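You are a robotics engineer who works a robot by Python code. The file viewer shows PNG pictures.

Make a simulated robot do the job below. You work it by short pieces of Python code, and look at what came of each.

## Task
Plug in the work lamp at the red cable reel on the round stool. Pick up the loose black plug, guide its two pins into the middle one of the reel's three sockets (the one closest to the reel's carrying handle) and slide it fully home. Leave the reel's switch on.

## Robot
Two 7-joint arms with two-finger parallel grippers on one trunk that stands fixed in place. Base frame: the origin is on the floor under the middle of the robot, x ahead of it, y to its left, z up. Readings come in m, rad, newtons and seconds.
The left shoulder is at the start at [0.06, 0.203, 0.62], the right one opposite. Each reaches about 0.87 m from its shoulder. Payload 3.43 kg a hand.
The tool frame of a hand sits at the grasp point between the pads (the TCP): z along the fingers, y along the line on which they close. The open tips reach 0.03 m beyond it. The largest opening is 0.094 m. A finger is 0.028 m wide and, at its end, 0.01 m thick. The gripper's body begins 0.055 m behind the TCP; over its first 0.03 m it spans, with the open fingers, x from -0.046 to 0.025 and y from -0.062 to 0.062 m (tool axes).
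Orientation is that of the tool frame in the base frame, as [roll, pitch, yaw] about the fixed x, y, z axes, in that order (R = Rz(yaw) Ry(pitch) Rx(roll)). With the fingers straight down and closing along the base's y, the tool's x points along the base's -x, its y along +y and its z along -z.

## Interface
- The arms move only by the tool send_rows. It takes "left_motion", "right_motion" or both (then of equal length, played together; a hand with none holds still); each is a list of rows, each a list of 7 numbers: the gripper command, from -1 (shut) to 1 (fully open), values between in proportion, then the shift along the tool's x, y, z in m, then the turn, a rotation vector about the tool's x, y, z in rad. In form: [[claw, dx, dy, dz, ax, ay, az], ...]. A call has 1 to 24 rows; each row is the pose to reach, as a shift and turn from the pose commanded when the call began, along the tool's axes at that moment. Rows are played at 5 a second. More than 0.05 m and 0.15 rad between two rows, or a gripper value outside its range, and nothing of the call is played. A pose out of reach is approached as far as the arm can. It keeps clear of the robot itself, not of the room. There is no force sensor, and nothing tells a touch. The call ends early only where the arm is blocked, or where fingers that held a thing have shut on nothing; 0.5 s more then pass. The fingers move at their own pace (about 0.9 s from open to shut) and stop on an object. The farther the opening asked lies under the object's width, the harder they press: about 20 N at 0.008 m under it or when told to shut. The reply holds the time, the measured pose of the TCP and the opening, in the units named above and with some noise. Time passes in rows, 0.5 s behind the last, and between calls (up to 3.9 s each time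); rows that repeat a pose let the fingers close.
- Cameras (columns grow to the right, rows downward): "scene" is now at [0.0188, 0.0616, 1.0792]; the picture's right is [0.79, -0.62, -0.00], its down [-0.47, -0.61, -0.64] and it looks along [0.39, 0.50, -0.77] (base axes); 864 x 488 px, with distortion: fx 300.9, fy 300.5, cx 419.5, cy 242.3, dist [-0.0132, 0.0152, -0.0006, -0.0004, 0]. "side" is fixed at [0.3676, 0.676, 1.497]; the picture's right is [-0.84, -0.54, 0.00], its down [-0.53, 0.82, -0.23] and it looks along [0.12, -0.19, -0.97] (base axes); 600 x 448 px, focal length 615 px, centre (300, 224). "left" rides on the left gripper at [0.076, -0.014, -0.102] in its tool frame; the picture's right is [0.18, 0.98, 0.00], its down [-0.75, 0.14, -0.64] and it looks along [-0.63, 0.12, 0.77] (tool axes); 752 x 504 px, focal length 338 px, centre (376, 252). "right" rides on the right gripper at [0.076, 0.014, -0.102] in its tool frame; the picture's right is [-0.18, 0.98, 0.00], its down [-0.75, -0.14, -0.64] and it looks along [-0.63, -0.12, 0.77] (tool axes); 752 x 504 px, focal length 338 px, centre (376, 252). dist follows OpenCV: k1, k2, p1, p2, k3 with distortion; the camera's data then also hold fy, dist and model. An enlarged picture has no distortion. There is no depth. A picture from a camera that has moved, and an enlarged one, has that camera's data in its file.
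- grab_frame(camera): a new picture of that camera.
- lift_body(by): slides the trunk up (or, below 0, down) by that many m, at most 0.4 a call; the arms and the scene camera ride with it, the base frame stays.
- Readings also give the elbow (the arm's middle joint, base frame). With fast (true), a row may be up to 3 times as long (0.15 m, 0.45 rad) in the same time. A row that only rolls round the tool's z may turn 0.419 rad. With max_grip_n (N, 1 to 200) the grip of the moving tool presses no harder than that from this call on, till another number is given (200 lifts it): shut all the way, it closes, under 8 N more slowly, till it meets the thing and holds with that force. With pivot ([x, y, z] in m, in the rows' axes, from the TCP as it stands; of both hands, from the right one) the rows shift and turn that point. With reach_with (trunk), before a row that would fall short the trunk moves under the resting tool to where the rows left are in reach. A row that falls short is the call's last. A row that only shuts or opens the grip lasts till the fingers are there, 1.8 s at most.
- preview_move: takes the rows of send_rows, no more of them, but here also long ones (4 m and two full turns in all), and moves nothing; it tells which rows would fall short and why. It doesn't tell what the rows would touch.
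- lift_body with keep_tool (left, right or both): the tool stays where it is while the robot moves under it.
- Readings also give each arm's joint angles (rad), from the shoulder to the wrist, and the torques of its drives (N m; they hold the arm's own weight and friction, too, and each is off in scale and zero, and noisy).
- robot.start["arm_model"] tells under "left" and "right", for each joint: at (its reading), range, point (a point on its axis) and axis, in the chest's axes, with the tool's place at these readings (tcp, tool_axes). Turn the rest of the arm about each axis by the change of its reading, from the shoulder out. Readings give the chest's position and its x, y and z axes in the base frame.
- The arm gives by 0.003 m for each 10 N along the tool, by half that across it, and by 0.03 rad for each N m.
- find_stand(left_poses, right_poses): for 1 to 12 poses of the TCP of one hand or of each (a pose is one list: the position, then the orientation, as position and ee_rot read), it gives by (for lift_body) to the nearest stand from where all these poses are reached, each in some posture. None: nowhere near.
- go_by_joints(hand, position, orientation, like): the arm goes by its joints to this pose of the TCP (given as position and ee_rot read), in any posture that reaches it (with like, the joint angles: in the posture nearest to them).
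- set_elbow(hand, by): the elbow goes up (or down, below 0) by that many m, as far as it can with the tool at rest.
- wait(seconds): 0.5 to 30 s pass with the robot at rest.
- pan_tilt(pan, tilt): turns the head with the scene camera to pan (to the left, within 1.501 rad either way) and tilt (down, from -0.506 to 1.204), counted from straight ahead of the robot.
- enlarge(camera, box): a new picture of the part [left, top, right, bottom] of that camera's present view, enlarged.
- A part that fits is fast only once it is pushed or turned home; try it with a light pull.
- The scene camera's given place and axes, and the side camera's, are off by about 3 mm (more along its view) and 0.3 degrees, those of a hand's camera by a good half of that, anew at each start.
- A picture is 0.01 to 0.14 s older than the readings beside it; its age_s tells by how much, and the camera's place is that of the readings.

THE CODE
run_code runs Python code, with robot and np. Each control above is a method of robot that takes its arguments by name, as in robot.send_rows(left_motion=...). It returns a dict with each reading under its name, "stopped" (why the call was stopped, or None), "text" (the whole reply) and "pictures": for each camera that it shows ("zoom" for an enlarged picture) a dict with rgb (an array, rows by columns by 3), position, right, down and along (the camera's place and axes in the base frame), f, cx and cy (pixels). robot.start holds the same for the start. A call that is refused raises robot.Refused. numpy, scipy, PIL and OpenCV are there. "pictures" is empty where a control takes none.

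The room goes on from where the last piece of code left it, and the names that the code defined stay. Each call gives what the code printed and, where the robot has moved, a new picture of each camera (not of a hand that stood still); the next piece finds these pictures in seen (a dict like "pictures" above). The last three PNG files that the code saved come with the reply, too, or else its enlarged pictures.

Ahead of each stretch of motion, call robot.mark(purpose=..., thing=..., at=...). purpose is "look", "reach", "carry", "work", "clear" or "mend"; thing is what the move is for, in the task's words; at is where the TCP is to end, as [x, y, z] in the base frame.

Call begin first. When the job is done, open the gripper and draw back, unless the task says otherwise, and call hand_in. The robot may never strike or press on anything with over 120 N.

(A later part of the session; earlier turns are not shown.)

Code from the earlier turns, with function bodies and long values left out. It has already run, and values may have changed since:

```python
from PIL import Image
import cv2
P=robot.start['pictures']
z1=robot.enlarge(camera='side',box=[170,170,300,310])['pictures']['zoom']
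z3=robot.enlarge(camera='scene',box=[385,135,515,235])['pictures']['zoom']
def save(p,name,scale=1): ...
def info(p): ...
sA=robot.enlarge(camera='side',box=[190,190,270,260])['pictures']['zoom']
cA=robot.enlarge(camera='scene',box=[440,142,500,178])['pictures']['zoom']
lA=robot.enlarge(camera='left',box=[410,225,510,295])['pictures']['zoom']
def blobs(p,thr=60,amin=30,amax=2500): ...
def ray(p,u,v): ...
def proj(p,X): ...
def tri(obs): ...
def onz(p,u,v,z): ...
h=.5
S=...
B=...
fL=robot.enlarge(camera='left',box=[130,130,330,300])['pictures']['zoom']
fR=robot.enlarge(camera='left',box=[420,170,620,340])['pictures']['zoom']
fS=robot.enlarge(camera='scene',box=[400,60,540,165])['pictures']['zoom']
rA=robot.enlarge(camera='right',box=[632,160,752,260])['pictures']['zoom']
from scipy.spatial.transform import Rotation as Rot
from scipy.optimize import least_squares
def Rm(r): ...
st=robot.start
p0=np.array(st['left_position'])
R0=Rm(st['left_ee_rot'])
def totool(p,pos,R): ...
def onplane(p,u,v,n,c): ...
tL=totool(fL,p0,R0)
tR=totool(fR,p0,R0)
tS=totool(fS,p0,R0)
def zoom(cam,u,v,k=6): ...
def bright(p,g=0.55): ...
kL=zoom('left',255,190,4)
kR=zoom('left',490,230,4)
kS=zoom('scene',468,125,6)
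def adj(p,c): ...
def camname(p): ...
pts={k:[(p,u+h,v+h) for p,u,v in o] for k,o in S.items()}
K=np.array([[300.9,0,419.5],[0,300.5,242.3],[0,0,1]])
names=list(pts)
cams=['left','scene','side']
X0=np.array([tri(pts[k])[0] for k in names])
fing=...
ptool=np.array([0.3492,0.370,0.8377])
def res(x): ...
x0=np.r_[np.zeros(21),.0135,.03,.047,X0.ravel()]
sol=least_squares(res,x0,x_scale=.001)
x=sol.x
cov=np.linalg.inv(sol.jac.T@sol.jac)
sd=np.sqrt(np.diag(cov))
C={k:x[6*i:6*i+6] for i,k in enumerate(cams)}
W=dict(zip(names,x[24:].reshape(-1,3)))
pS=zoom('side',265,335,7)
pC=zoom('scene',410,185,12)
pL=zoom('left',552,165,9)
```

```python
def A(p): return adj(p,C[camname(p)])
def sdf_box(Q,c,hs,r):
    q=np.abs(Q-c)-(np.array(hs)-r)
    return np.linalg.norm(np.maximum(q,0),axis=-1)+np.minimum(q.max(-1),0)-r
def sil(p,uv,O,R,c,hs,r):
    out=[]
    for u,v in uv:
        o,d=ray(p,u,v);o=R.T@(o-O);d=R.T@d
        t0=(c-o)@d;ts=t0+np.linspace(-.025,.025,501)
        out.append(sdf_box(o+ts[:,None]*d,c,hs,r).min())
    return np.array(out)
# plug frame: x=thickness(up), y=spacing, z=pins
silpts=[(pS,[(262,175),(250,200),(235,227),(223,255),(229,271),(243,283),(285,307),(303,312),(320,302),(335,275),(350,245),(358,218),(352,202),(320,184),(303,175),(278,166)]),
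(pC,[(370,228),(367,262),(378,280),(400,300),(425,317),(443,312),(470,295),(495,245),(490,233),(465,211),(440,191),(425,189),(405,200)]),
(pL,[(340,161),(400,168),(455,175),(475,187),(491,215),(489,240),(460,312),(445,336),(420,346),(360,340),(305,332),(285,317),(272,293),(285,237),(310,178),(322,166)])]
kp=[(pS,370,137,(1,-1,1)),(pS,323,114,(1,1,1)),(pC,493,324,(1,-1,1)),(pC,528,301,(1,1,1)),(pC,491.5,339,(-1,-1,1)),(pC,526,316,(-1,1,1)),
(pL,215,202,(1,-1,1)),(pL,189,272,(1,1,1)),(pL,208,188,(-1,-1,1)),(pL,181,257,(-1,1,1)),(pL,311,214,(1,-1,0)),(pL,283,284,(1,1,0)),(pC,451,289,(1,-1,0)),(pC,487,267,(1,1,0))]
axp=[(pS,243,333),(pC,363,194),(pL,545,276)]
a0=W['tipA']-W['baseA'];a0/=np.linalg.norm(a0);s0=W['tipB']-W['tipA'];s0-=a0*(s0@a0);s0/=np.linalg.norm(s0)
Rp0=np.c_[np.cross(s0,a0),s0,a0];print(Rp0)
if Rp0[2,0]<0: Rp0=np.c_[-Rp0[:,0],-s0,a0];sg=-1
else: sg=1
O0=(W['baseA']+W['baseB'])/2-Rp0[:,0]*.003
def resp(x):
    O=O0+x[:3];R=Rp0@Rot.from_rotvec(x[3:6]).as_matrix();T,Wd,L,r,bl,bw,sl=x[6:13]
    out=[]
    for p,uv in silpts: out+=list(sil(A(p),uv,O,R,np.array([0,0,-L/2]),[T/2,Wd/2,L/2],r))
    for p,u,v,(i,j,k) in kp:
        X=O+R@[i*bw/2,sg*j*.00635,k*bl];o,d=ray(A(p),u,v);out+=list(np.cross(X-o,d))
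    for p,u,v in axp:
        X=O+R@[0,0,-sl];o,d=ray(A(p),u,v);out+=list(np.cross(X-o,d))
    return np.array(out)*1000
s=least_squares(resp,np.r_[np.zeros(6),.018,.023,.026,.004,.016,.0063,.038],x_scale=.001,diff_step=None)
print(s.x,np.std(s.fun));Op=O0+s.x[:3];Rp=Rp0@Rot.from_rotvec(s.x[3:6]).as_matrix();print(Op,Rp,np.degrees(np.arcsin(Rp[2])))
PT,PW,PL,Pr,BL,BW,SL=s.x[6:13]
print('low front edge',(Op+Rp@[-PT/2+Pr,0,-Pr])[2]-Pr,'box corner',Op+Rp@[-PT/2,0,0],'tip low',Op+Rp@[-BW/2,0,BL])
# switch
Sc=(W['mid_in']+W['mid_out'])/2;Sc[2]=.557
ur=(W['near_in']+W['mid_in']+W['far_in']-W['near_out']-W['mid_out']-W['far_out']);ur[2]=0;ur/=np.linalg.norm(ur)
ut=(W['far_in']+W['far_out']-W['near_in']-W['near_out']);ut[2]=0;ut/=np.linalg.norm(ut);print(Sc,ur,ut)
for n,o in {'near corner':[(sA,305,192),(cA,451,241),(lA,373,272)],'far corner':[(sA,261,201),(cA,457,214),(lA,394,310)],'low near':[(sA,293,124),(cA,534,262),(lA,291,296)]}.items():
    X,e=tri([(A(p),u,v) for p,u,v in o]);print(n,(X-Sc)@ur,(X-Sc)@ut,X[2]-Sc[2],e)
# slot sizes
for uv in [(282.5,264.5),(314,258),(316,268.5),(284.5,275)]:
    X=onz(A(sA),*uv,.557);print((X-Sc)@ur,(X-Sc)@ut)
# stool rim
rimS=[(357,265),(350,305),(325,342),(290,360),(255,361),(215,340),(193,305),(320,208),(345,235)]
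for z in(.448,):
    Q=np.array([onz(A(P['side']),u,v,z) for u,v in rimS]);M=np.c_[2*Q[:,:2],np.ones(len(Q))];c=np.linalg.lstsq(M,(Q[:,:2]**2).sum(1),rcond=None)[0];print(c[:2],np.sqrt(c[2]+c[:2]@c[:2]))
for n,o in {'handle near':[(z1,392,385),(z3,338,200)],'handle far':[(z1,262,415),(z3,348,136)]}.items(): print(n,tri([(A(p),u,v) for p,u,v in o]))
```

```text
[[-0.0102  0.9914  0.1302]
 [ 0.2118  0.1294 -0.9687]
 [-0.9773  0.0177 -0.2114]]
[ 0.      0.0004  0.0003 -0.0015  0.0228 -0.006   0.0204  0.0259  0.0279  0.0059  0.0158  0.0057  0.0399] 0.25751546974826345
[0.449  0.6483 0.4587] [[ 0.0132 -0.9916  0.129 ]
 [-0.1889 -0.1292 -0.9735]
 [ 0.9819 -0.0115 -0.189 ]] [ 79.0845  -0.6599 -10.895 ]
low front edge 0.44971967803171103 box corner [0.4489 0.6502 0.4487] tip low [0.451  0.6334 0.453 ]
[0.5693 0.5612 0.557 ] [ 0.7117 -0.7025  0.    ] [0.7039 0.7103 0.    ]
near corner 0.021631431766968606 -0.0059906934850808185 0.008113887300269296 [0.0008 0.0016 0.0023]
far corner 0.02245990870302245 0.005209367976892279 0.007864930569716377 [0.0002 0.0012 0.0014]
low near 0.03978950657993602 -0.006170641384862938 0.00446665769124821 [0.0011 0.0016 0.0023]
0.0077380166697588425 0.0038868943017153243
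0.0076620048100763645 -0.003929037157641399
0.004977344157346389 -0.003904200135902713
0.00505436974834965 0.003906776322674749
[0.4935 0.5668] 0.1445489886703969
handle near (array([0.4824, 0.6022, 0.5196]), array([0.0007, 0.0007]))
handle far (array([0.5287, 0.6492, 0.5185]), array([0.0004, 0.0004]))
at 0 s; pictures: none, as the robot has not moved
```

```python
AM=st['arm_model']['left']
def fk(q,chest_p,chest_ax):
    R=np.eye(3);t=np.zeros(3);js=[]
    for i in range(7):
        ax=np.array(AM['axis'][i]);ax/=np.linalg.norm(ax);pt=np.array(AM['point'][i])
        js.append(R@pt+t)
        Ri=Rot.from_rotvec(ax*(q[i]-AM['at'][i])).as_matrix()
        t=R@(pt-Ri@pt)+t;R=R@Ri
    Cx=np.array(chest_ax).T;cp=np.array(chest_p)
    return cp+Cx@(R@np.array(AM['tcp'])+t),Cx@R@np.array(AM['tool_axes']).T,np.array([cp+Cx@j for j in js])
def grasp_pose(phi,Op,Rp,tF=-.006,aC=-.0128):
    f=np.radians(phi);t,a=Rp[:,0],Rp[:,2]
    z=np.cos(f)*a-np.sin(f)*t;xx=np.sin(f)*a+np.cos(f)*t;R=np.c_[xx,np.cross(z,xx),z]
    F=Op+t*tF+a*(aC-.0137*np.sin(f))
    return F-.03*z,R
Rs=np.c_[-ut,np.cross([0,0,-1],-ut),[0,0,-1]]  # plug frame when home
def rows_to(pc,Rc,poses,grips):
    return [[float(g)]+list(map(float,Rc.T@(p-pc)))+list(map(float,Rot.from_matrix(Rc.T@R).as_rotvec())) for (p,R),g in zip(poses,grips)]
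def eul(R): return list(Rot.from_matrix(R).as_euler('xyz'))
for phi in (50,55,58,60,63,66):
    pg,Rg=grasp_pose(phi,Op,Rp)
    Ri=Rs@Rp.T@Rg;pi_=Sc+Rs@Rp.T@(pg-Op)
    wr=pg-.205*Rg[:,2]
    print(phi,pg,np.linalg.norm(wr-[.06,.203,.62]),'low corner',(pg+Rg@[-.014,0,.03])[2])
    up=np.array([0,0,.05])
    r=robot.preview_move(left_motion=rows_to(ptool,R0,[(pg+up,Rg),(pg,Rg),(pg+up,Rg),(pi_+up,Ri),(pi_,Ri)],[0]*5))
    print(r['text'])
    print(robot.find_stand(left_poses=[list(pg)+eul(Rg),list(pg+up)+eul(Rg),list(pi_)+eul(Ri)])['text'])
```

```text
50 [0.4437 0.6865 0.4834] 0.6904220397640658 low corner 0.45042678792668583
left hand would fall short: row 1, 2, 3, 4 (row 1: joint 6 at its end (1 is at the shoulder); short by 0.051 m and 0.192 rad; another posture of the arm reaches the last pose; with reach_with the robot looks for a place from which the rows are in reach)
by: None
55 [0.4439 0.6849 0.4848] 0.6775837587348277 low corner 0.45165626276341775
left hand would fall short: row 1, 2, 3 (row 1: the arm is stretched; short by 0.033 m and 0.122 rad; another posture of the arm reaches the last pose; with reach_with the robot looks for a place from which the rows are in reach)
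by: None
58 [0.4441 0.6838 0.4854] 0.6696870828349437 low corner 0.45240769271572034
left hand would fall short: row 1, 2, 3 (row 1: the arm is stretched; short by 0.019 m and 0.07 rad; another posture of the arm reaches the last pose; with reach_with the robot looks for a place from which the rows are in reach)
by: None
60 [0.4442 0.6831 0.4858] 0.6643527017542594 low corner 0.45291310570987925
left hand would fall short: row 1, 3 (row 1: the arm is stretched; short by 0.01 m and 0.035 rad; another posture of the arm reaches the last pose; with reach_with the robot looks for a place from which the rows are in reach)
by: None
63 [0.4443 0.6819 0.4864] 0.6562600299856932 low corner 0.4536763754844734
every row is in reach
by: None
66 [0.4444 0.6807 0.4868] 0.6480754865245508 low corner 0.45444396479284177
every row is in reach
by: None
at 0 s; pictures: scene, side
```

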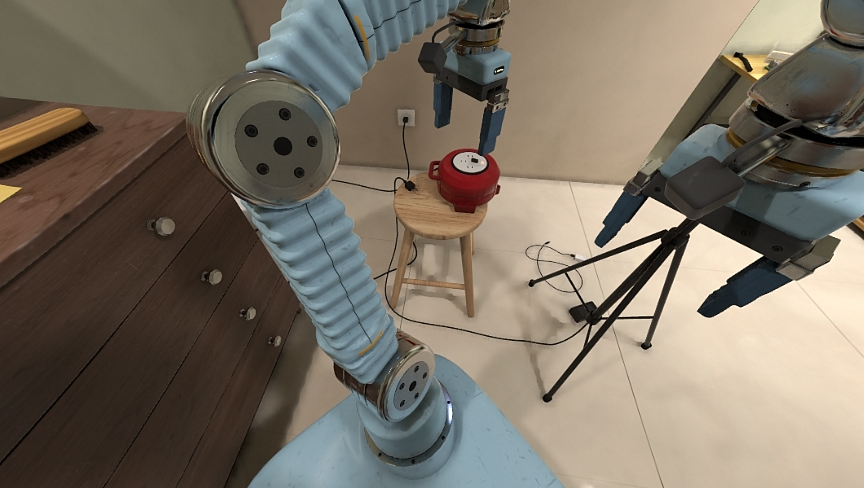

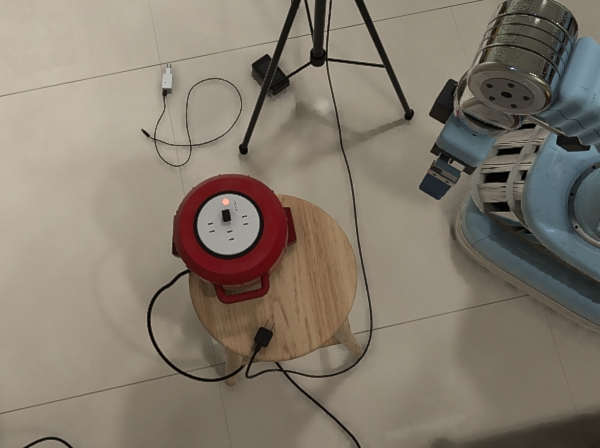

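```python
from scipy.spatial.transform import Slerp
cmd={'p':ptool.copy(),'R':R0.copy(),'g':1.0};log=[]
def gw(w): return w/0.094*2-1
def play(poses,grips,**kw):
    r=robot.send_rows(left_motion=rows_to(cmd['p'],cmd['R'],poses,grips),**kw)
    cmd['p'],cmd['R']=np.array(poses[-1][0]),np.array(poses[-1][1]);cmd['g']=grips[-1]
    log.append((dict(cmd),r));print(r['text']);print('stopped',r['stopped'])
    print('cmd',cmd['p'],'meas-cmd',np.array(r['left_position'])-cmd['p'],'rot',Rot.from_matrix(Rm(r['left_ee_rot'])@cmd['R'].T).as_rotvec())
    return r
def path(p1,R1,n,ctrl=None,g1=None):
    s=np.linspace(0,1,n+1)[1:];s=s*s*(3-2*s)
    sl=Slerp([0,1],Rot.from_matrix([cmd['R'],R1]))
    cp=[cmd['p']]+list(ctrl or [])+[p1]
    def bez(t):
        q=[np.array(c,float) for c in cp]
        while len(q)>1:q=[a*(1-t)+b*t for a,b in zip(q,q[1:])]
        return q[0]
    g1=cmd['g'] if g1 is None else g1
    return [(bez(t),sl(t).as_matrix()) for t in s],[cmd['g']+(g1-cmd['g'])*t for t in s]
PHI=65
pg,Rg=grasp_pose(PHI,Op,Rp,tF=-.007)
pre=pg+[0,-.002,.04]
ps,gs=path(pre,Rg,19,ctrl=[pre+[-.02,-.06,.14]],g1=gw(.05))
pv=robot.preview_move(left_motion=rows_to(cmd['p'],cmd['R'],ps+[(pg,Rg)],gs+[gs[-1]]));print(pv['text'])
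if 'every row is in reach' in pv['text']:
    robot.mark(purpose='reach',thing='the loose black plug',at=list(map(float,pg)))
    r=play(ps,gs)
```

```text
every row is in reach
time: 4.9
left_position: [0.4452, 0.679, 0.5272]
left_ee_rot: [-3.126, -0.247, -1.452]
left_grip_width: 0.0511
left_joint angles: [0.803, 0.853, -0.264, 0.583, 0.173, 1.604, 0.735]
left_joint torques: [-4.57, -19.6, 0.31, -7.6, 0.27, 0.38, 0.07]
left_elbow: [0.2488, 0.4669, 0.7371]
right_position: [0.308, 0.0495, 0.8546]
right_ee_rot: [-3.14, -0.002, -3.139]
right_grip_width: 0.0941
right_joint angles: [-0.986, 0.312, 0.021, 1.328, -0.195, 1.796, 0.99]
right_joint torques: [-2.45, -8.61, 1.31, -6.5, -0.03, 0.06, 0.03]
right_elbow: [0.1385, -0.1999, 0.9589]
left joints allow a turn about the tool's z of: [3.84, -2.269]
trunk travel left (down, up): [-0.175, 0.075]
chest position: [0.0026, 0.0008, 0.6193]
chest axes: [[1.0, 0.0, -0.002], [0.0, 1.0, -0.002], [0.002, 0.002, 1.0]]
head pan, tilt: [0.906, 0.878]
stopped None
cmd [0.4444 0.6793 0.5257] meas-cmd [ 0.0008 -0.0003  0.0015] rot [-0.0004 -0.0037 -0.007 ]
at 5 s; pictures: scene, left, side
```

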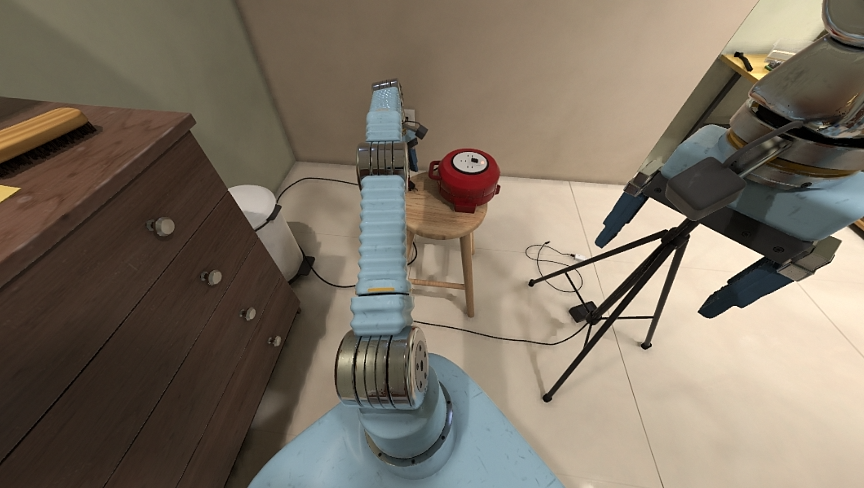

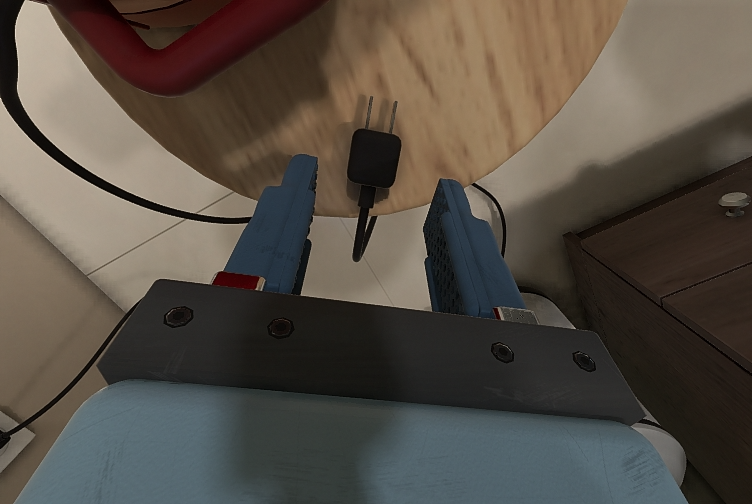

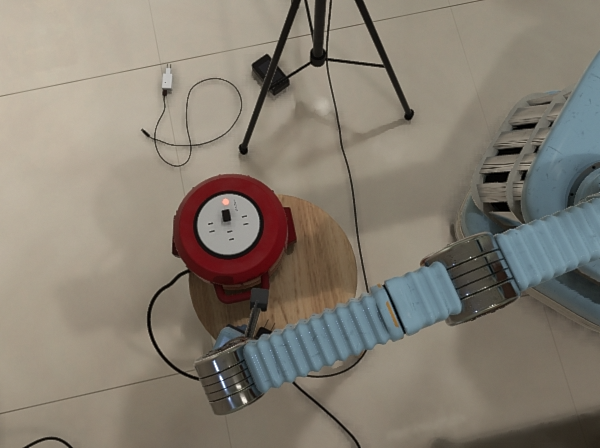

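```python
r1=r
q1=zoom('left',376,152,4);q1f=zoom('left',378,195,4)
Image.fromarray(bright(q1,.45)).save('q1.png');Image.fromarray(bright(q1f,.45)).save('q1f.png')
print(info(q1),info(q1f));print(info(totool(q1,np.array(r['left_position']),Rm(r['left_ee_rot']))))
print(info(seen['left']),[ (k,info(v)) for k,v in r['pictures'].items()])
print(fk(r['left_joint angles'],r['chest position'],r['chest axes'])[0])
```

```text
{'position': array([0.463 , 0.6332, 0.6442]), 'right': array([-0.9535, -0.2999,  0.0282]), 'down': array([-0.2581,  0.8617,  0.4369]), 'along': array([-0.1554,  0.4093, -0.8991]), 'f': 1351.8, 'cx': 376.0, 'cy': 652.0, 'age_s': 0.045} {'position': array([0.463 , 0.6332, 0.6442]), 'right': array([-0.9535, -0.2999,  0.0282]), 'down': array([-0.2581,  0.8617,  0.4369]), 'along': array([-0.1554,  0.4093, -0.8991]), 'f': 1351.8, 'cx': 368.0, 'cy': 480.0, 'age_s': 0.045}
{'position': array([ 0.0747, -0.0138, -0.1016]), 'right': array([0.1861, 0.9825, 0.0025]), 'down': array([-0.7525,  0.1442, -0.6426]), 'along': array([-0.6318,  0.1178,  0.7662]), 'f': 1351.8, 'cx': 376.0, 'cy': 652.0, 'age_s': 0.045}
{'position': array([0.463 , 0.6332, 0.6442]), 'right': array([-0.9535, -0.2999,  0.0282]), 'down': array([-0.2581,  0.8617,  0.4369]), 'along': array([-0.1554,  0.4093, -0.8991]), 'f': 337.9, 'cx': 376.0, 'cy': 252.0, 'age_s': 0.045} []
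[0.4451 0.6785 0.529 ]
at 5 s; pictures: q1.png, q1f.png
```

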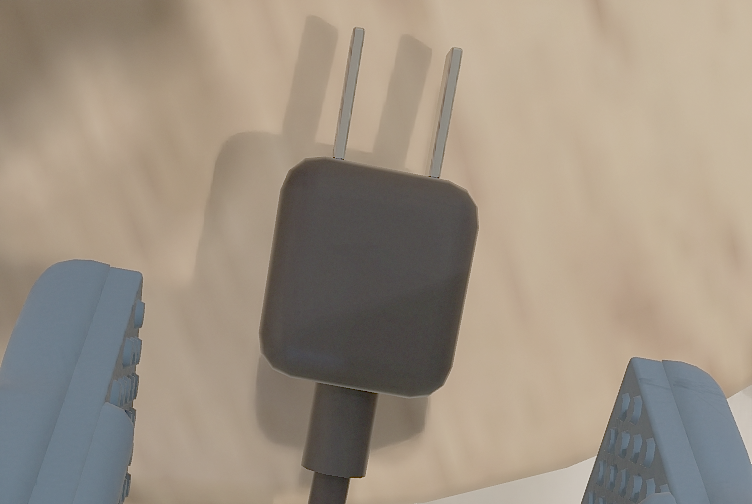

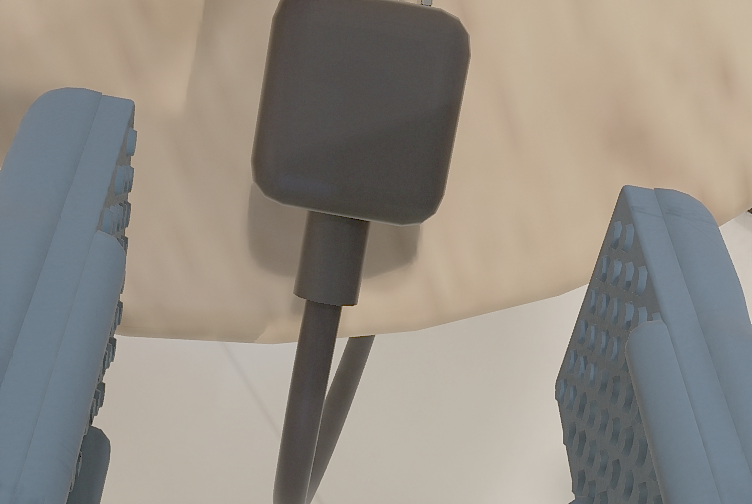

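```python
az=np.radians(10.68);el=np.arccos(.7663)
m_right=np.array([np.sin(az),np.cos(az),0]);m_along=np.array([-np.cos(az)*np.sin(el),np.sin(az)*np.sin(el),np.cos(el)]);m_down=np.cross(m_along,m_right)
Mn=np.c_[m_right,m_down,m_along];mp=np.array([.076,-.0143,-.102])
def toolpose(p):
    Rc=Rot.from_matrix(np.c_[p['right'],p['down'],p['along']]).as_matrix();R=Rc@Mn.T
    return p['position']-R@mp,R
def intool(p,c=np.zeros(6)):
    q=dict(p);q.update(position=mp,right=m_right,down=m_down,along=m_along);return adj(q,c)
def inworld(p,c):
    pt,R=toolpose(p);q=intool(p,c);q['position']=pt+R@q['position']
    for k in('right','down','along'):q[k]=R@q[k]
    return q
print(toolpose(kL)[0],toolpose(q1)[0]-cmd['p'],Rot.from_matrix(toolpose(q1)[1]@cmd['R'].T).as_rotvec())
fobs=[(kL,414,84,1,-1,.094),(kL,420,304,-1,-1,.094),(kR,362,79,1,1,.094),(kR,277,272,-1,1,.094),(q1f,134.5,100,1,-1,.0511),(q1f,623.5,185,1,1,.0511),(q1f,554.5,387,-1,1,.0511)]
sil1=[(305,158.5),(320,156),(385,167),(445,180),(467,191),(476,206),(478,229),(465,305),(451,371),(445,386),(433,395),(411,397),(300,378),(274,368),(261,351),(259,336),(269,262),(281,192),(289,171)]
kp1=[(q1,358.5,27.5,(1,1,1)),(q1,456.5,48,(1,-1,1)),(q1,339.5,158.5,(1,1,0)),(q1,435.3,177,(1,-1,0))]
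# joint adjustment
names2=[k for k in names if k[:3] not in('tip','bas')]
def cam_w(p,c):
    if p['f']>0 and p['rgb'].shape[1]==752: return inworld(p,c['left'])
    return adj(p,c['side' if p['rgb'].shape[1]==600 else 'scene'])
def basef(p): return {752:337.9,600:615.4,864:300.9}[p['rgb'].shape[1]]
pt0,Rt0=toolpose(kL)
def res2(x):
    c={k:x[6*i:6*i+6] for i,k in enumerate(cams)}
    w,zt,yo=x[18:21];O=Op+x[21:24];R=Rp@Rot.from_rotvec(x[24:27]).as_matrix();T,Wd,L,rr,bl,bw,sl=x[27:34];X=x[34:].reshape(-1,3)
    r=[]
    for k,s in zip(cams,(.6,1,1)): r+=list(c[k][:3]/(.0025*s))+list(c[k][3:]/(.004*s))
    r+=[(w-.0135)/.001,(zt-.030)/.0005,yo/.0007,(bw-.0063)/.0003]
    def pe(p,u,v,Xp,s=.3): return list((proj(cam_w(p,c),Xp)-[u,v])/(p['f']/basef(p))/s)
    for k,Xp in zip(names2,X):
        for p,u,v in pts[k]: r+=pe(p,u,v,Xp,1.0 if k[:3] in('foo','usb') else .25)
    for p,u,v,sx,sy,g in fobs:
        pt,Rt=toolpose(p);r+=pe(p,u,v,pt+Rt@[sx*w,sy*(g/2+yo),zt],.5)
    for u,v,sx,sy in[(488,416,1,-1),(253,265,1,1),(324,236,-1,1)]: r+=pe(kS,u,v,pt0+Rt0@[sx*w,sy*(.047+yo),zt],.5)
    for k in('foot1','foot2','usb'): r.append((X[names2.index(k)][2]-{'usb':.003}.get(k,.012))/.005)
    for p,uv in silpts+[(q1,sil1)]: r+=list(sil(cam_w(p,c),uv,O,R,np.array([0,0,-L/2]),[T/2,Wd/2,L/2],rr)/(.0002 if p is q1 else .0004))
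    for p,u,v,(i,j,k) in kp+kp1: r+=pe(p,u,v,O+R@[i*bw/2,sg*j*.00635,k*bl],.3)
    for p,u,v in axp: r+=pe(p,u,v,O+R@[0,0,-sl],.6)
    return np.array(r)
x0=np.r_[np.zeros(6),C['scene'],C['side'],.0135,.03,0,np.zeros(6),PT,PW,PL,Pr,BL,BW,SL,np.array([W[k] for k in names2]).ravel()]
sol=least_squares(res2,x0,x_scale=.001);x=sol.x;sd=np.sqrt(np.diag(np.linalg.inv(sol.jac.T@sol.jac)))
C2={k:x[6*i:6*i+6] for i,k in enumerate(cams)};print(sol.cost,len(sol.fun),C2,x[18:21],x[21:27],sd[21:27],x[27:34],sep='\n')
Op2=Op+x[21:24];Rp2=Rp@Rot.from_rotvec(x[24:27]).as_matrix();dims=x[27:34];W2=dict(zip(names2,x[34:].reshape(-1,3)));print(W2,Op2,np.degrees(np.arcsin(Rp2[2])))
pg2,Rg2=grasp_pose(PHI,Op2,Rp2,tF=-.007);print(pg2,pg2-pg,(pg2+Rg2@[-.014,0,.03]))
```

```text
[0.3488 0.3711 0.8361] [0.0004 0.0008 0.0008] [ 0.0005 -0.0057 -0.0056]
27.224089221764295
207
{'left': array([ 0.0006,  0.0002,  0.0009, -0.0034, -0.004 , -0.0008]), 'scene': array([-0.0032, -0.001 ,  0.0023, -0.0026,  0.0032,  0.0002]), 'side': array([ 0.0001,  0.0003, -0.0018,  0.0003, -0.0011,  0.0007])}
[0.0134 0.0299 0.0005]
[ 0.0009  0.0026 -0.0021 -0.0074  0.0066  0.0102]
[0.0001 0.0002 0.001  0.0034 0.0119 0.0153]
[0.0194 0.0261 0.0281 0.0054 0.0158 0.0062 0.0403]
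{'near_in': array([0.5694, 0.5262, 0.5555]), 'near_out': array([0.5604, 0.5351, 0.5554]), 'mid_in': array([0.5749, 0.5588, 0.5554]), 'mid_out': array([0.5659, 0.5677, 0.5554]), 'far_in': array([0.6075, 0.5646, 0.5554]), 'far_out': array([0.5986, 0.5735, 0.5553]), 'led': array([0.6072, 0.5224, 0.5567]), 'foot1': array([ 0.4794, -0.016 ,  0.0113]), 'foot2': array([0.7866, 0.2942, 0.0111]), 'usb': array([1.0424, 0.3881, 0.0032])} [0.4499 0.6508 0.4566] [ 79.4118  -1.1559 -10.5235]
[0.4453 0.6841 0.4834] [ 0.0009  0.0027 -0.0023] [0.4452 0.6902 0.4508]
at 5 s; pictures: none, as the robot has not moved
```

```python
ptn,Rtn=toolpose(q1);dP=ptn-cmd['p'];dR=Rtn@cmd['R'].T
tp,tR_=pg2-dP,dR.T@Rg2
ps,gs=path(tp,tR_,6,ctrl=[tp+[0,0,.02]],g1=gw(.042))
ps.append(ps[-1]);gs.append(-1.0)
robot.mark(purpose='reach',thing='the loose black plug',at=list(map(float,pg2)))
r2=play(ps,gs)
q2=zoom('left',378,175,4);Image.fromarray(bright(q2,.45)).save('q2.png');print(info(q2))
pt,Rt=toolpose(q2);print(pt-pg2,Rot.from_matrix(Rt@Rg2.T).as_rotvec())
```

```text
time: 7.0
left_position: [0.4448, 0.6825, 0.485]
left_ee_rot: [-3.125, -0.255, -1.451]
left_grip_width: 0.0252
left_joint angles: [0.827, 0.908, -0.255, 0.6, 0.185, 1.538, 0.714]
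left_joint torques: [-4.32, -19.14, 0.2, -7.31, 0.24, 0.35, 0.04]
left_elbow: [0.252, 0.4746, 0.7146]
right_position: [0.308, 0.0495, 0.8546]
right_ee_rot: [-3.14, -0.002, -3.139]
right_grip_width: 0.0941
right_joint angles: [-0.986, 0.312, 0.021, 1.328, -0.195, 1.796, 0.99]
right_joint torques: [-2.36, -8.54, 1.27, -6.4, -0.02, 0.04, 0.0]
right_elbow: [0.1385, -0.1999, 0.9589]
left joints allow a turn about the tool's z of: [3.84, -2.443]
trunk travel left (down, up): [-0.175, 0.075]
chest position: [0.0026, 0.0008, 0.6193]
chest axes: [[1.0, 0.0, -0.002], [0.0, 1.0, -0.002], [0.002, 0.002, 1.0]]
head pan, tilt: [0.906, 0.878]
stopped None
cmd [0.4449 0.6833 0.4826] meas-cmd [-0.0001 -0.0008  0.0024] rot [-0.0024 -0.0019 -0.0021]
{'position': array([0.4627, 0.637 , 0.6038]), 'right': array([-0.9536, -0.2995,  0.0297]), 'down': array([-0.2585,  0.8658,  0.4283]), 'along': array([-0.154 ,  0.4007, -0.9031]), 'f': 1351.8, 'cx': 368.0, 'cy': 560.0, 'age_s': 0.041}
[-0.0006 -0.0013  0.0023] [-0.0037  0.0022  0.0035]
at 7 s; pictures: scene, left, side, q2.png
```

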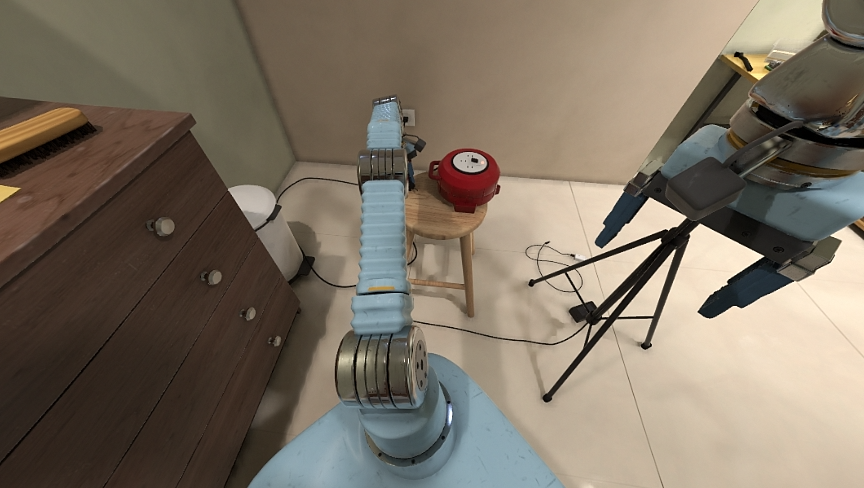

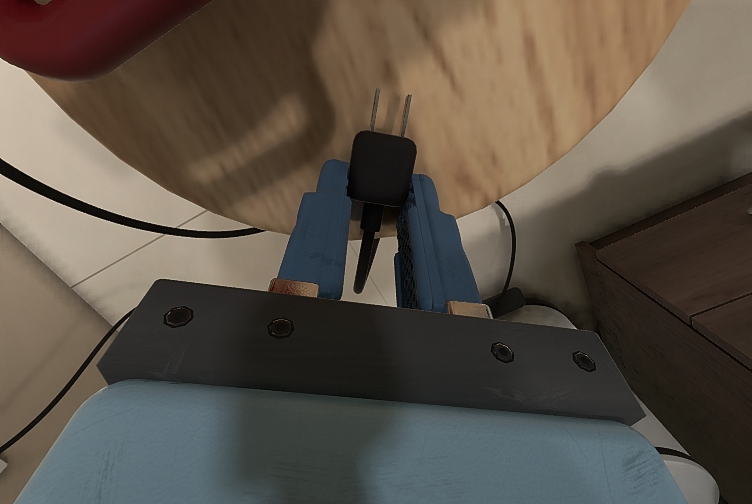

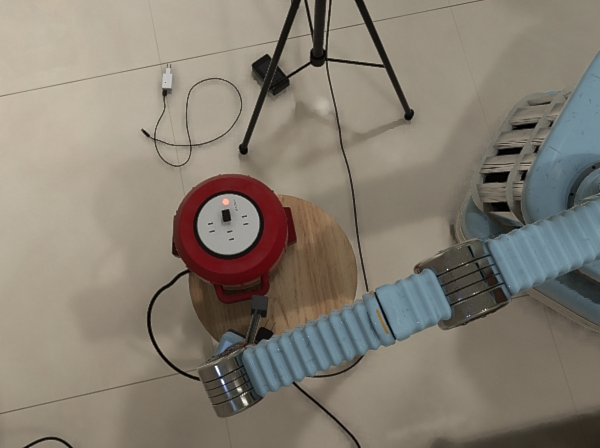

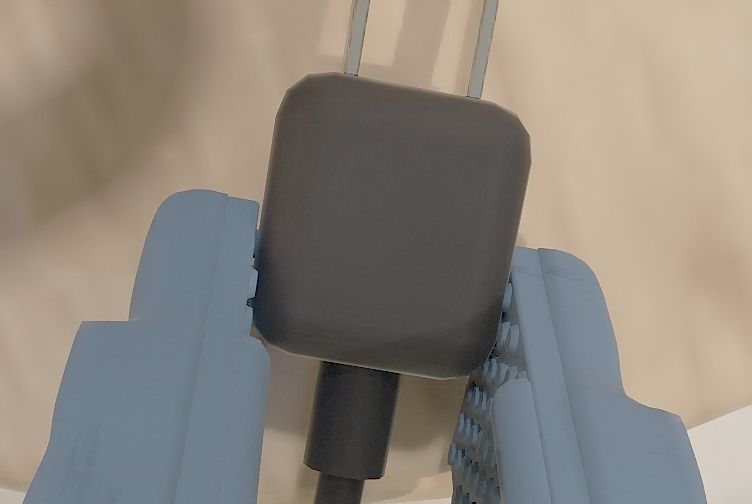

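```python
q2b=zoom('left',391,118,6);Image.fromarray(bright(q2b,.6)).save('q2b.png');print(info(q2b))
q2s=zoom('scene',410,178,12);Image.fromarray(bright(q2s,.5)).save('q2s.png');print(info(q2s))
```

```text
{'position': array([0.4627, 0.637 , 0.6038]), 'right': array([-0.9536, -0.2995,  0.0297]), 'down': array([-0.2585,  0.8658,  0.4283]), 'along': array([-0.154 ,  0.4007, -0.9031]), 'f': 2017.0, 'cx': 286.5, 'cy': 1051.7, 'age_s': 0.041}
{'position': array([0.0194, 0.0626, 1.0791]), 'right': array([ 0.7873, -0.6165, -0.0003]), 'down': array([-0.4756, -0.6071, -0.6365]), 'along': array([ 0.3923,  0.5013, -0.7712]), 'f': 3606.6, 'cx': 545.5, 'cy': 1015.5, 'age_s': 0.022}
at 7 s; pictures: q2b.png, q2s.png
```

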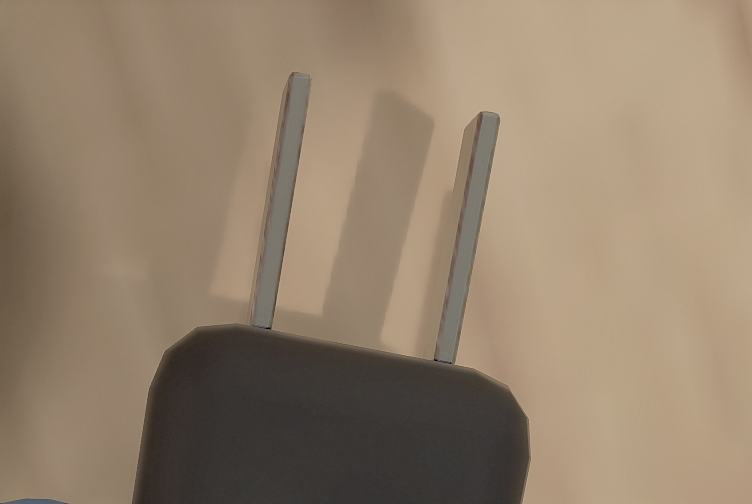

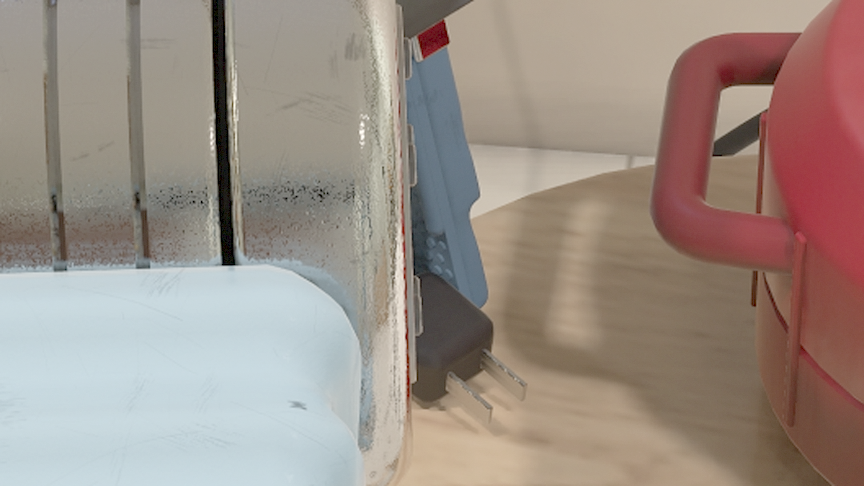

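```python
PT,PW,PL,Pr,BL,BW,SL=dims
sil2=[(308,74),(336,72),(410,86),(490,101),(517,114),(530,138),(531,165),(514,250),(470,377),(443,379),(360,366),(292,354),(262,205),(276,118),(286,90)]
kp2=[(q2b,300.5,72.5,(1,1,1)),(q2b,489.5,112,(1,-1,1)),(q2b,261,327,(1,1,0)),(q2b,444,361.5,(1,-1,0)),(q2b,463.5+9.5,130+2,(-1,-1,1))]
Oh0=Rt.T@(Op2-pt);Rh0=Rt.T@Rp2
def resh(x):
    O=Oh0+x[:3];R=Rh0@Rot.from_rotvec(x[3:6]).as_matrix();r=[]
    r+=list(sil(intool(q2,C2['left']),sil2,O,R,np.array([0,0,-PL/2]),[PT/2,PW/2,PL/2],Pr)/.0002)
    for p,u,v,(i,j,k) in kp2: r+=list((proj(intool(p,C2['left']),O+R@[i*BW/2,sg*j*.00635,k*BL])-[u,v])/1.)
    r+=list(x[:3]/.002)+list(x[3:]/.02)
    return np.array(r)
s=least_squares(resh,np.zeros(6),x_scale=.001);print(s.x,s.cost)
Oh=Oh0+s.x[:3];Rh=Rh0@Rot.from_rotvec(s.x[3:6]).as_matrix();print(Oh,Rh,np.degrees(np.arctan2(Rh[0,2],Rh[2,2])))
for c in([.014,0,.03],[-.014,0,.03],mp): print(Rh.T@(np.array(c)-Oh))
Sc=(W2['mid_in']+W2['mid_out'])/2;print(Sc)
ut=(W2['far_in']+W2['far_out']-W2['near_in']-W2['near_out']);ut[2]=0;ut/=np.linalg.norm(ut);ur=np.array([ut[1],-ut[0],0])
Rs=np.c_[-ut,np.cross([0,0,-1],-ut),[0,0,-1]]
def tcp_for(O,R): Rt_=R@Rh.T;return O-Rt_@Oh,Rt_
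ph,Rhov=tcp_for(Sc+[0,0,BL+.03],Rs);print(ph,eul(Rhov),np.linalg.norm(Rot.from_matrix(cmd['R'].T@Rhov).as_rotvec()))
ps,gs=path(ph,Rhov,22,ctrl=[cmd['p']+[0,-.01,.13],cmd['p']+[.01,-.10,.185],ph+[-.01,0,.03]])
reelc=np.array([.5868,.547])
for p,R in ps:
    tip=p+R@(Oh+Rh@[0,0,BL]);cam=p+R@(mp+[.02,0,0]);print(p,'tip',tip,round(np.linalg.norm(tip[:2]-reelc),3),'cam',cam,round(np.linalg.norm(cam[:2]-reelc),3),round(np.linalg.norm(p-.205*R[:,2]-[.06,.203,.62]),3))
print(robot.preview_move(left_motion=rows_to(cmd['p'],cmd['R'],ps+[(ph-[0,0,.05],Rhov)],gs+[-1]))['text'])
```

```text
[ 0.0019  0.0008 -0.001   0.0001 -0.0208  0.0002] 7.308622618055691
[0.0259 0.0001 0.0354] [[ 0.4443 -0.0041  0.8958]
 [ 0.0035  1.      0.0028]
 [-0.8959  0.0019  0.4443]] 63.618249699644025
[-0.0005 -0.0001 -0.013 ]
[-0.0129  0.     -0.0381]
[ 0.1453 -0.0149 -0.0162]
[0.5704 0.5632 0.5554]
[0.5563 0.5488 0.6401] [np.float64(-3.135359523219846), np.float64(1.110340188583678), np.float64(-2.342886573354058)] 1.5876840341212448
[0.4449 0.683  0.4857] tip [0.4512 0.6343 0.4543] 0.161 cam [0.4652 0.6166 0.6081] 0.14 0.652
[0.4449 0.6821 0.4944] tip [0.4509 0.6341 0.462 ] 0.161 cam [0.4634 0.6126 0.6155] 0.14 0.648
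[0.4451 0.6801 0.5078] tip [0.4505 0.6331 0.4737] 0.161 cam [0.4607 0.6059 0.6264] 0.139 0.642
[0.4455 0.6765 0.5245] tip [0.4502 0.6311 0.4882] 0.16 cam [0.4571 0.5962 0.6396] 0.139 0.633
[0.4465 0.6709 0.5434] tip [0.4505 0.6276 0.5045] 0.158 cam [0.4532 0.5837 0.6537] 0.139 0.622
[0.4484 0.6631 0.563 ] tip [0.4516 0.6224 0.5214] 0.155 cam [0.4492 0.5684 0.6673] 0.139 0.609
[0.4515 0.6531 0.5825] tip [0.4541 0.6156 0.538 ] 0.149 cam [0.4456 0.551  0.6792] 0.141 0.594
[0.4561 0.6413 0.6006] tip [0.4584 0.6074 0.5533] 0.142 cam [0.443  0.5321 0.6884] 0.145 0.578
[0.4626 0.6283 0.6168] tip [0.4648 0.5984 0.5668] 0.132 cam [0.4417 0.5127 0.6944] 0.149 0.562
[0.471  0.6147 0.6304] tip [0.4732 0.5893 0.578 ] 0.121 cam [0.442  0.4939 0.6968] 0.154 0.546
[0.481  0.6013 0.6412] tip [0.4836 0.5806 0.5867] 0.108 cam [0.444  0.4767 0.6955] 0.159 0.53
[0.4922 0.5888 0.649 ] tip [0.4956 0.5729 0.593 ] 0.095 cam [0.4474 0.4619 0.6907] 0.163 0.516
[0.5041 0.5777 0.654 ] tip [0.5085 0.5667 0.5969] 0.081 cam [0.452  0.4502 0.6829] 0.166 0.503
[0.5159 0.5685 0.6563] tip [0.5216 0.5622 0.5987] 0.067 cam [0.457  0.4417 0.6727] 0.167 0.491
[0.5269 0.5613 0.6565] tip [0.5339 0.5595 0.5987] 0.054 cam [0.462  0.4365 0.661 ] 0.167 0.48
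[0.5364 0.5561 0.655 ] tip [0.5449 0.5583 0.5974] 0.043 cam [0.4663 0.4341 0.6484] 0.165 0.471
[0.544  0.5526 0.6523] tip [0.5539 0.5583 0.5952] 0.035 cam [0.4696 0.4342 0.6359] 0.163 0.462
[0.5495 0.5505 0.649 ] tip [0.5608 0.5592 0.5925] 0.029 cam [0.4716 0.4358 0.6243] 0.16 0.455
[0.5531 0.5494 0.6457] tip [0.5655 0.5605 0.5898] 0.025 cam [0.4726 0.4382 0.6142] 0.158 0.449
[0.5551 0.549  0.6428] tip [0.5684 0.5619 0.5875] 0.024 cam [0.4728 0.4407 0.6063] 0.156 0.444
[0.556  0.5488 0.6408] tip [0.57   0.5629 0.586 ] 0.023 cam [0.4726 0.4425 0.6012] 0.155 0.441
[0.5563 0.5488 0.6401] tip [0.5704 0.5632 0.5854] 0.023 cam [0.4725 0.4432 0.5995] 0.154 0.44
every row is in reach
at 7 s; pictures: scene, side
```

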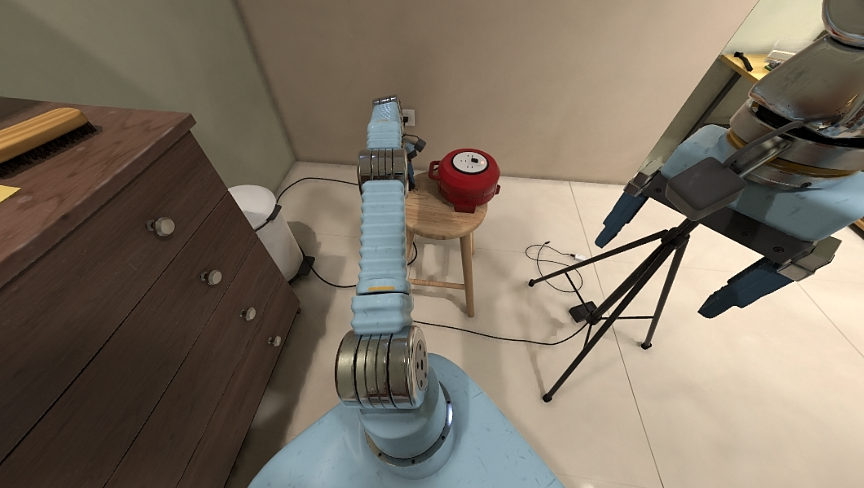

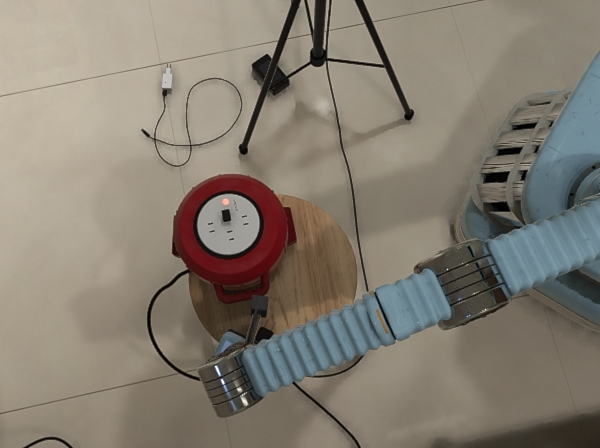

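```python
robot.mark(purpose='carry',thing='the black plug to the middle socket of the cable reel',at=list(map(float,ph)))
r3=play(ps,gs)
q3=zoom('left',391,118,6);q3w=zoom('left',400,90,2.5);q3s=zoom('side',235,235,5)
for n,z in (('q3',q3),('q3w',q3w),('q3s',q3s)):
    Image.fromarray(bright(z,.65)).save(n+'.png');print(info(z))
pt,Rt=toolpose(q3);print(pt-cmd['p'],Rot.from_matrix(Rt@cmd['R'].T).as_rotvec())
```

```text
time: 9.0
left_position: [0.453, 0.6477, 0.5913]
left_ee_rot: [-3.007, 0.097, -1.657]
left_grip_width: 0.0
left_joint angles: [0.55, 0.456, -0.325, 1.192, -0.049, 1.096, 0.651]
left_joint torques: [-4.43, -16.02, 0.9, -7.84, 0.02, -0.03, 0.07]
left_elbow: [0.21, 0.4028, 0.8605]
right_position: [0.3081, 0.0497, 0.8545]
right_ee_rot: [-3.14, -0.002, -3.139]
right_grip_width: 0.0941
right_joint angles: [-0.986, 0.314, 0.021, 1.326, -0.195, 1.798, 0.991]
right_joint torques: [-2.25, -8.34, 1.07, -6.66, -0.01, -0.02, 0.06]
right_elbow: [0.1362, -0.1978, 0.9571]
left joints allow a turn about the tool's z of: [3.84, -2.793]
trunk travel left (down, up): [-0.175, 0.075]
chest position: [0.0026, 0.0007, 0.6192]
chest axes: [[1.0, 0.0001, -0.0019], [-0.0001, 1.0, -0.0019], [0.0019, 0.0019, 1.0]]
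head pan, tilt: [0.906, 0.878]
stopped in row 8 (left hand): the held thing left the tool; the commanded pose is now the measured one
stopped stopped in row 8 (left hand): the held thing left the tool; the commanded pose is now the measured one
cmd [0.5563 0.5488 0.6401] meas-cmd [-0.1033  0.0989 -0.0488] rot [-0.9795  0.3252  0.549 ]
{'position': array([0.4449, 0.5623, 0.6875]), 'right': array([-0.9854, -0.086 , -0.1469]), 'down': array([-0.1642,  0.7088,  0.686 ]), 'along': array([ 0.0451,  0.7002, -0.7126]), 'f': 2017.0, 'cx': 286.5, 'cy': 1051.7, 'age_s': 0.043}
{'position': array([0.445 , 0.5623, 0.6875]), 'right': array([-0.9854, -0.0861, -0.1468]), 'down': array([-0.1642,  0.7089,  0.6859]), 'along': array([ 0.045 ,  0.7   , -0.7127]), 'f': 843.2, 'cx': 316.1, 'cy': 628.8, 'age_s': 0.044}
{'position': array([0.3676, 0.676 , 1.497 ]), 'right': array([-0.8416, -0.5401,  0.    ]), 'down': array([-0.5255,  0.8189, -0.2307]), 'along': array([ 0.1246, -0.1942, -0.973 ]), 'f': 3063.5, 'cx': 623.6, 'cy': 169.2, 'age_s': 0.045}
[-0.1046  0.0985 -0.048 ] [-0.9813  0.3286  0.5482]
at 9 s; pictures: scene, left, side, q3.png, q3w.png, q3s.png
```

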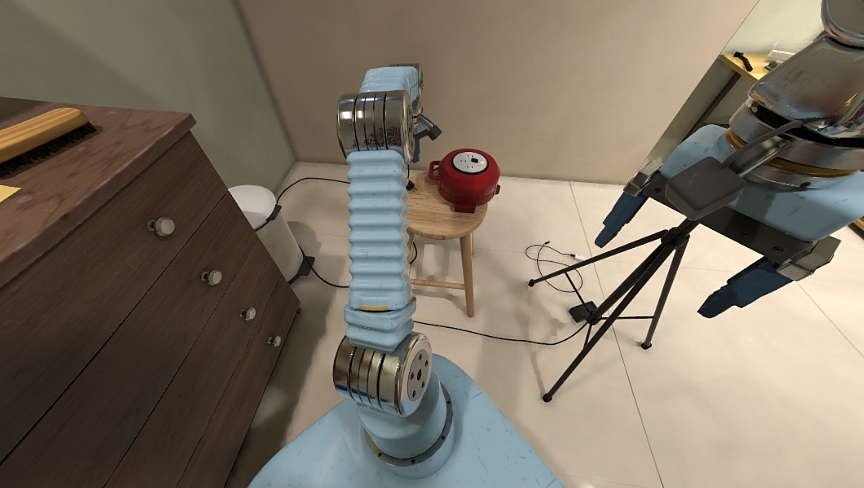

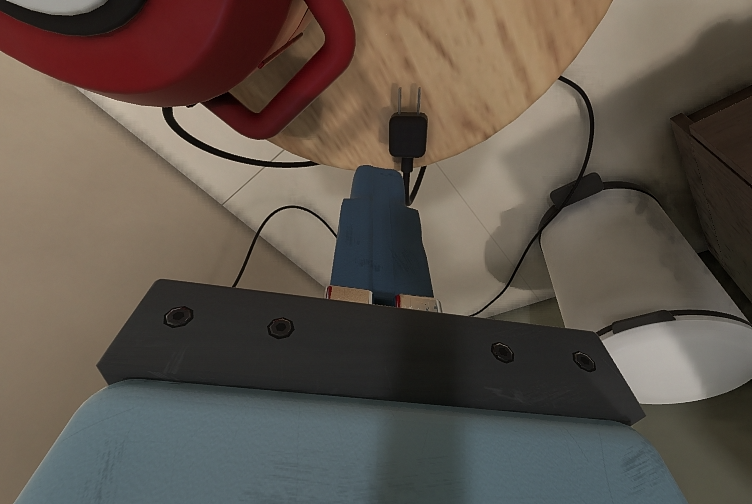

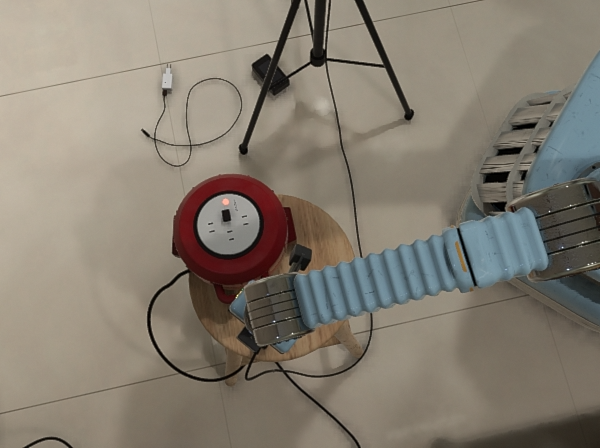

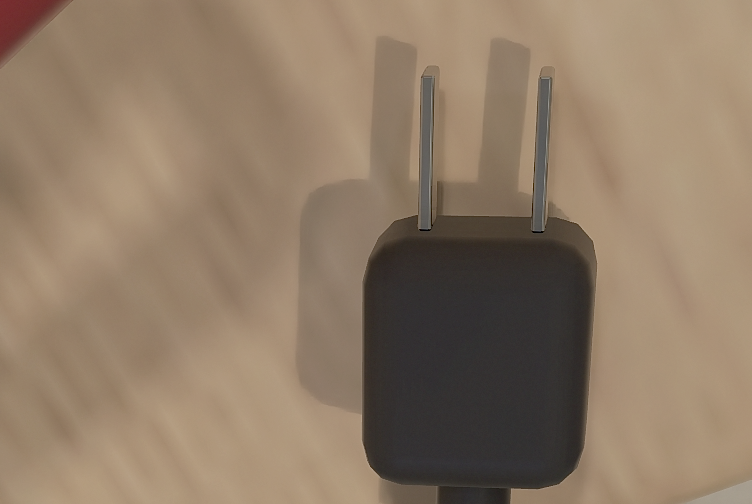

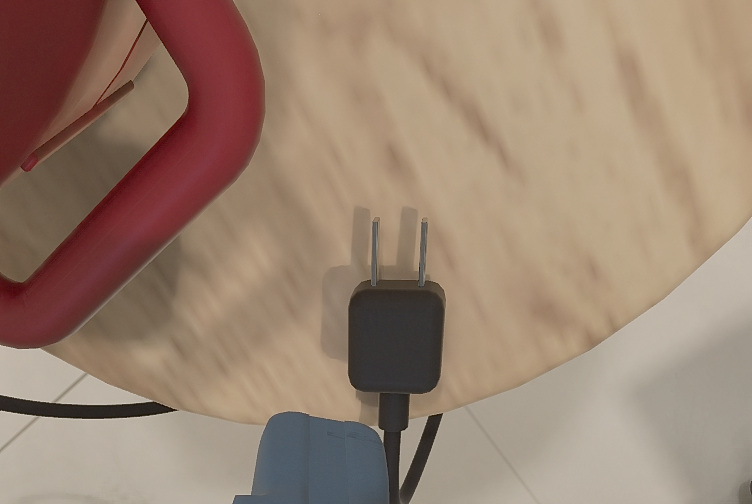

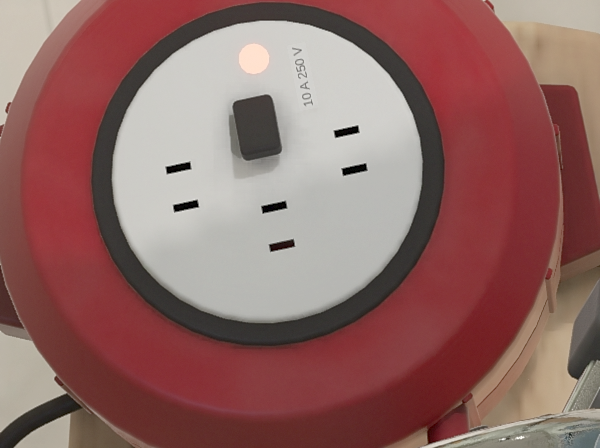

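```python
cmd['p'],cmd['R']=toolpose(q3);cmd['g']=-1.
sil3=[(415,216),(440,215),(520,216),(560,217),(580,225),(594,243),(597,265),(590,380),(584,462),(577,477),(556,487),(420,486),(390,484),(371,472),(363,453),(362,360),(363,280),(367,260),(378,238),(392,222)]
kp3=[(q3,426.5,77,(1,1,1)),(q3,545.5,79,(1,-1,1)),(q3,425,229,(1,1,0)),(q3,538.3,231,(1,-1,0)),(q3,432.5,66,(-1,1,1)),(q3,548.5,67,(-1,-1,1))]
def fitw(p,silp,kps,O0,R0_):
    cw=inworld(p,C2['left'])
    def f(x):
        O=O0+x[:3];R=R0_@Rot.from_rotvec(x[3:6]).as_matrix();r=[]
        r+=list(sil(cw,silp,O,R,np.array([0,0,-PL/2]),[PT/2,PW/2,PL/2],Pr)/.0002)
        for pp,u,v,(i,j,k) in kps: r+=list((proj(cam_w(pp,C2),O+R@[i*BW/2,sg*j*.00635,k*BL])-[u,v])/1.)
        return np.array(r)
    s=least_squares(f,np.zeros(6),x_scale=.001);print(s.x,s.cost,np.sqrt(np.diag(np.linalg.inv(s.jac.T@s.jac))))
    return O0+s.x[:3],R0_@Rot.from_rotvec(s.x[3:6]).as_matrix()
Op3,Rp3=fitw(q3,sil3,kp3,Op2,Rp2);print(Op3,Rp3,np.degrees(np.arcsin(Rp3[2])))
a=P['side']['rgb'].astype(float).mean(2);b=seen['side']['rgb'].astype(float).mean(2)
Image.fromarray(np.dstack([a,b,b]).astype(np.uint8)).resize((1200,896),Image.LANCZOS).save('diff.png')
c3=zoom('scene',410,183,12);Image.fromarray(bright(c3,.5)).save('c3.png');print(info(c3))
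s3=zoom('side',290,360,4);Image.fromarray(bright(s3,.6)).save('s3.png')
```

```text
[-0.0022  0.0025  0.003   0.0075  0.0248 -0.019 ] 22.37212981117293 [0.     0.0002 0.0005 0.0026 0.0091 0.0112]
[0.4476 0.6533 0.4596] [[ 0.018  -0.9914  0.1295]
 [-0.1572 -0.1307 -0.9789]
 [ 0.9874 -0.0028 -0.1582]] [80.8987 -0.1587 -9.0999]
{'position': array([0.0193, 0.0623, 1.0791]), 'right': array([ 0.7873, -0.6165, -0.0004]), 'down': array([-0.4756, -0.6069, -0.6367]), 'along': array([ 0.3923,  0.5015, -0.7711]), 'f': 3606.6, 'cx': 545.5, 'cy': 955.3, 'age_s': 0.024}
at 9 s; pictures: diff.png, c3.png, s3.png
```

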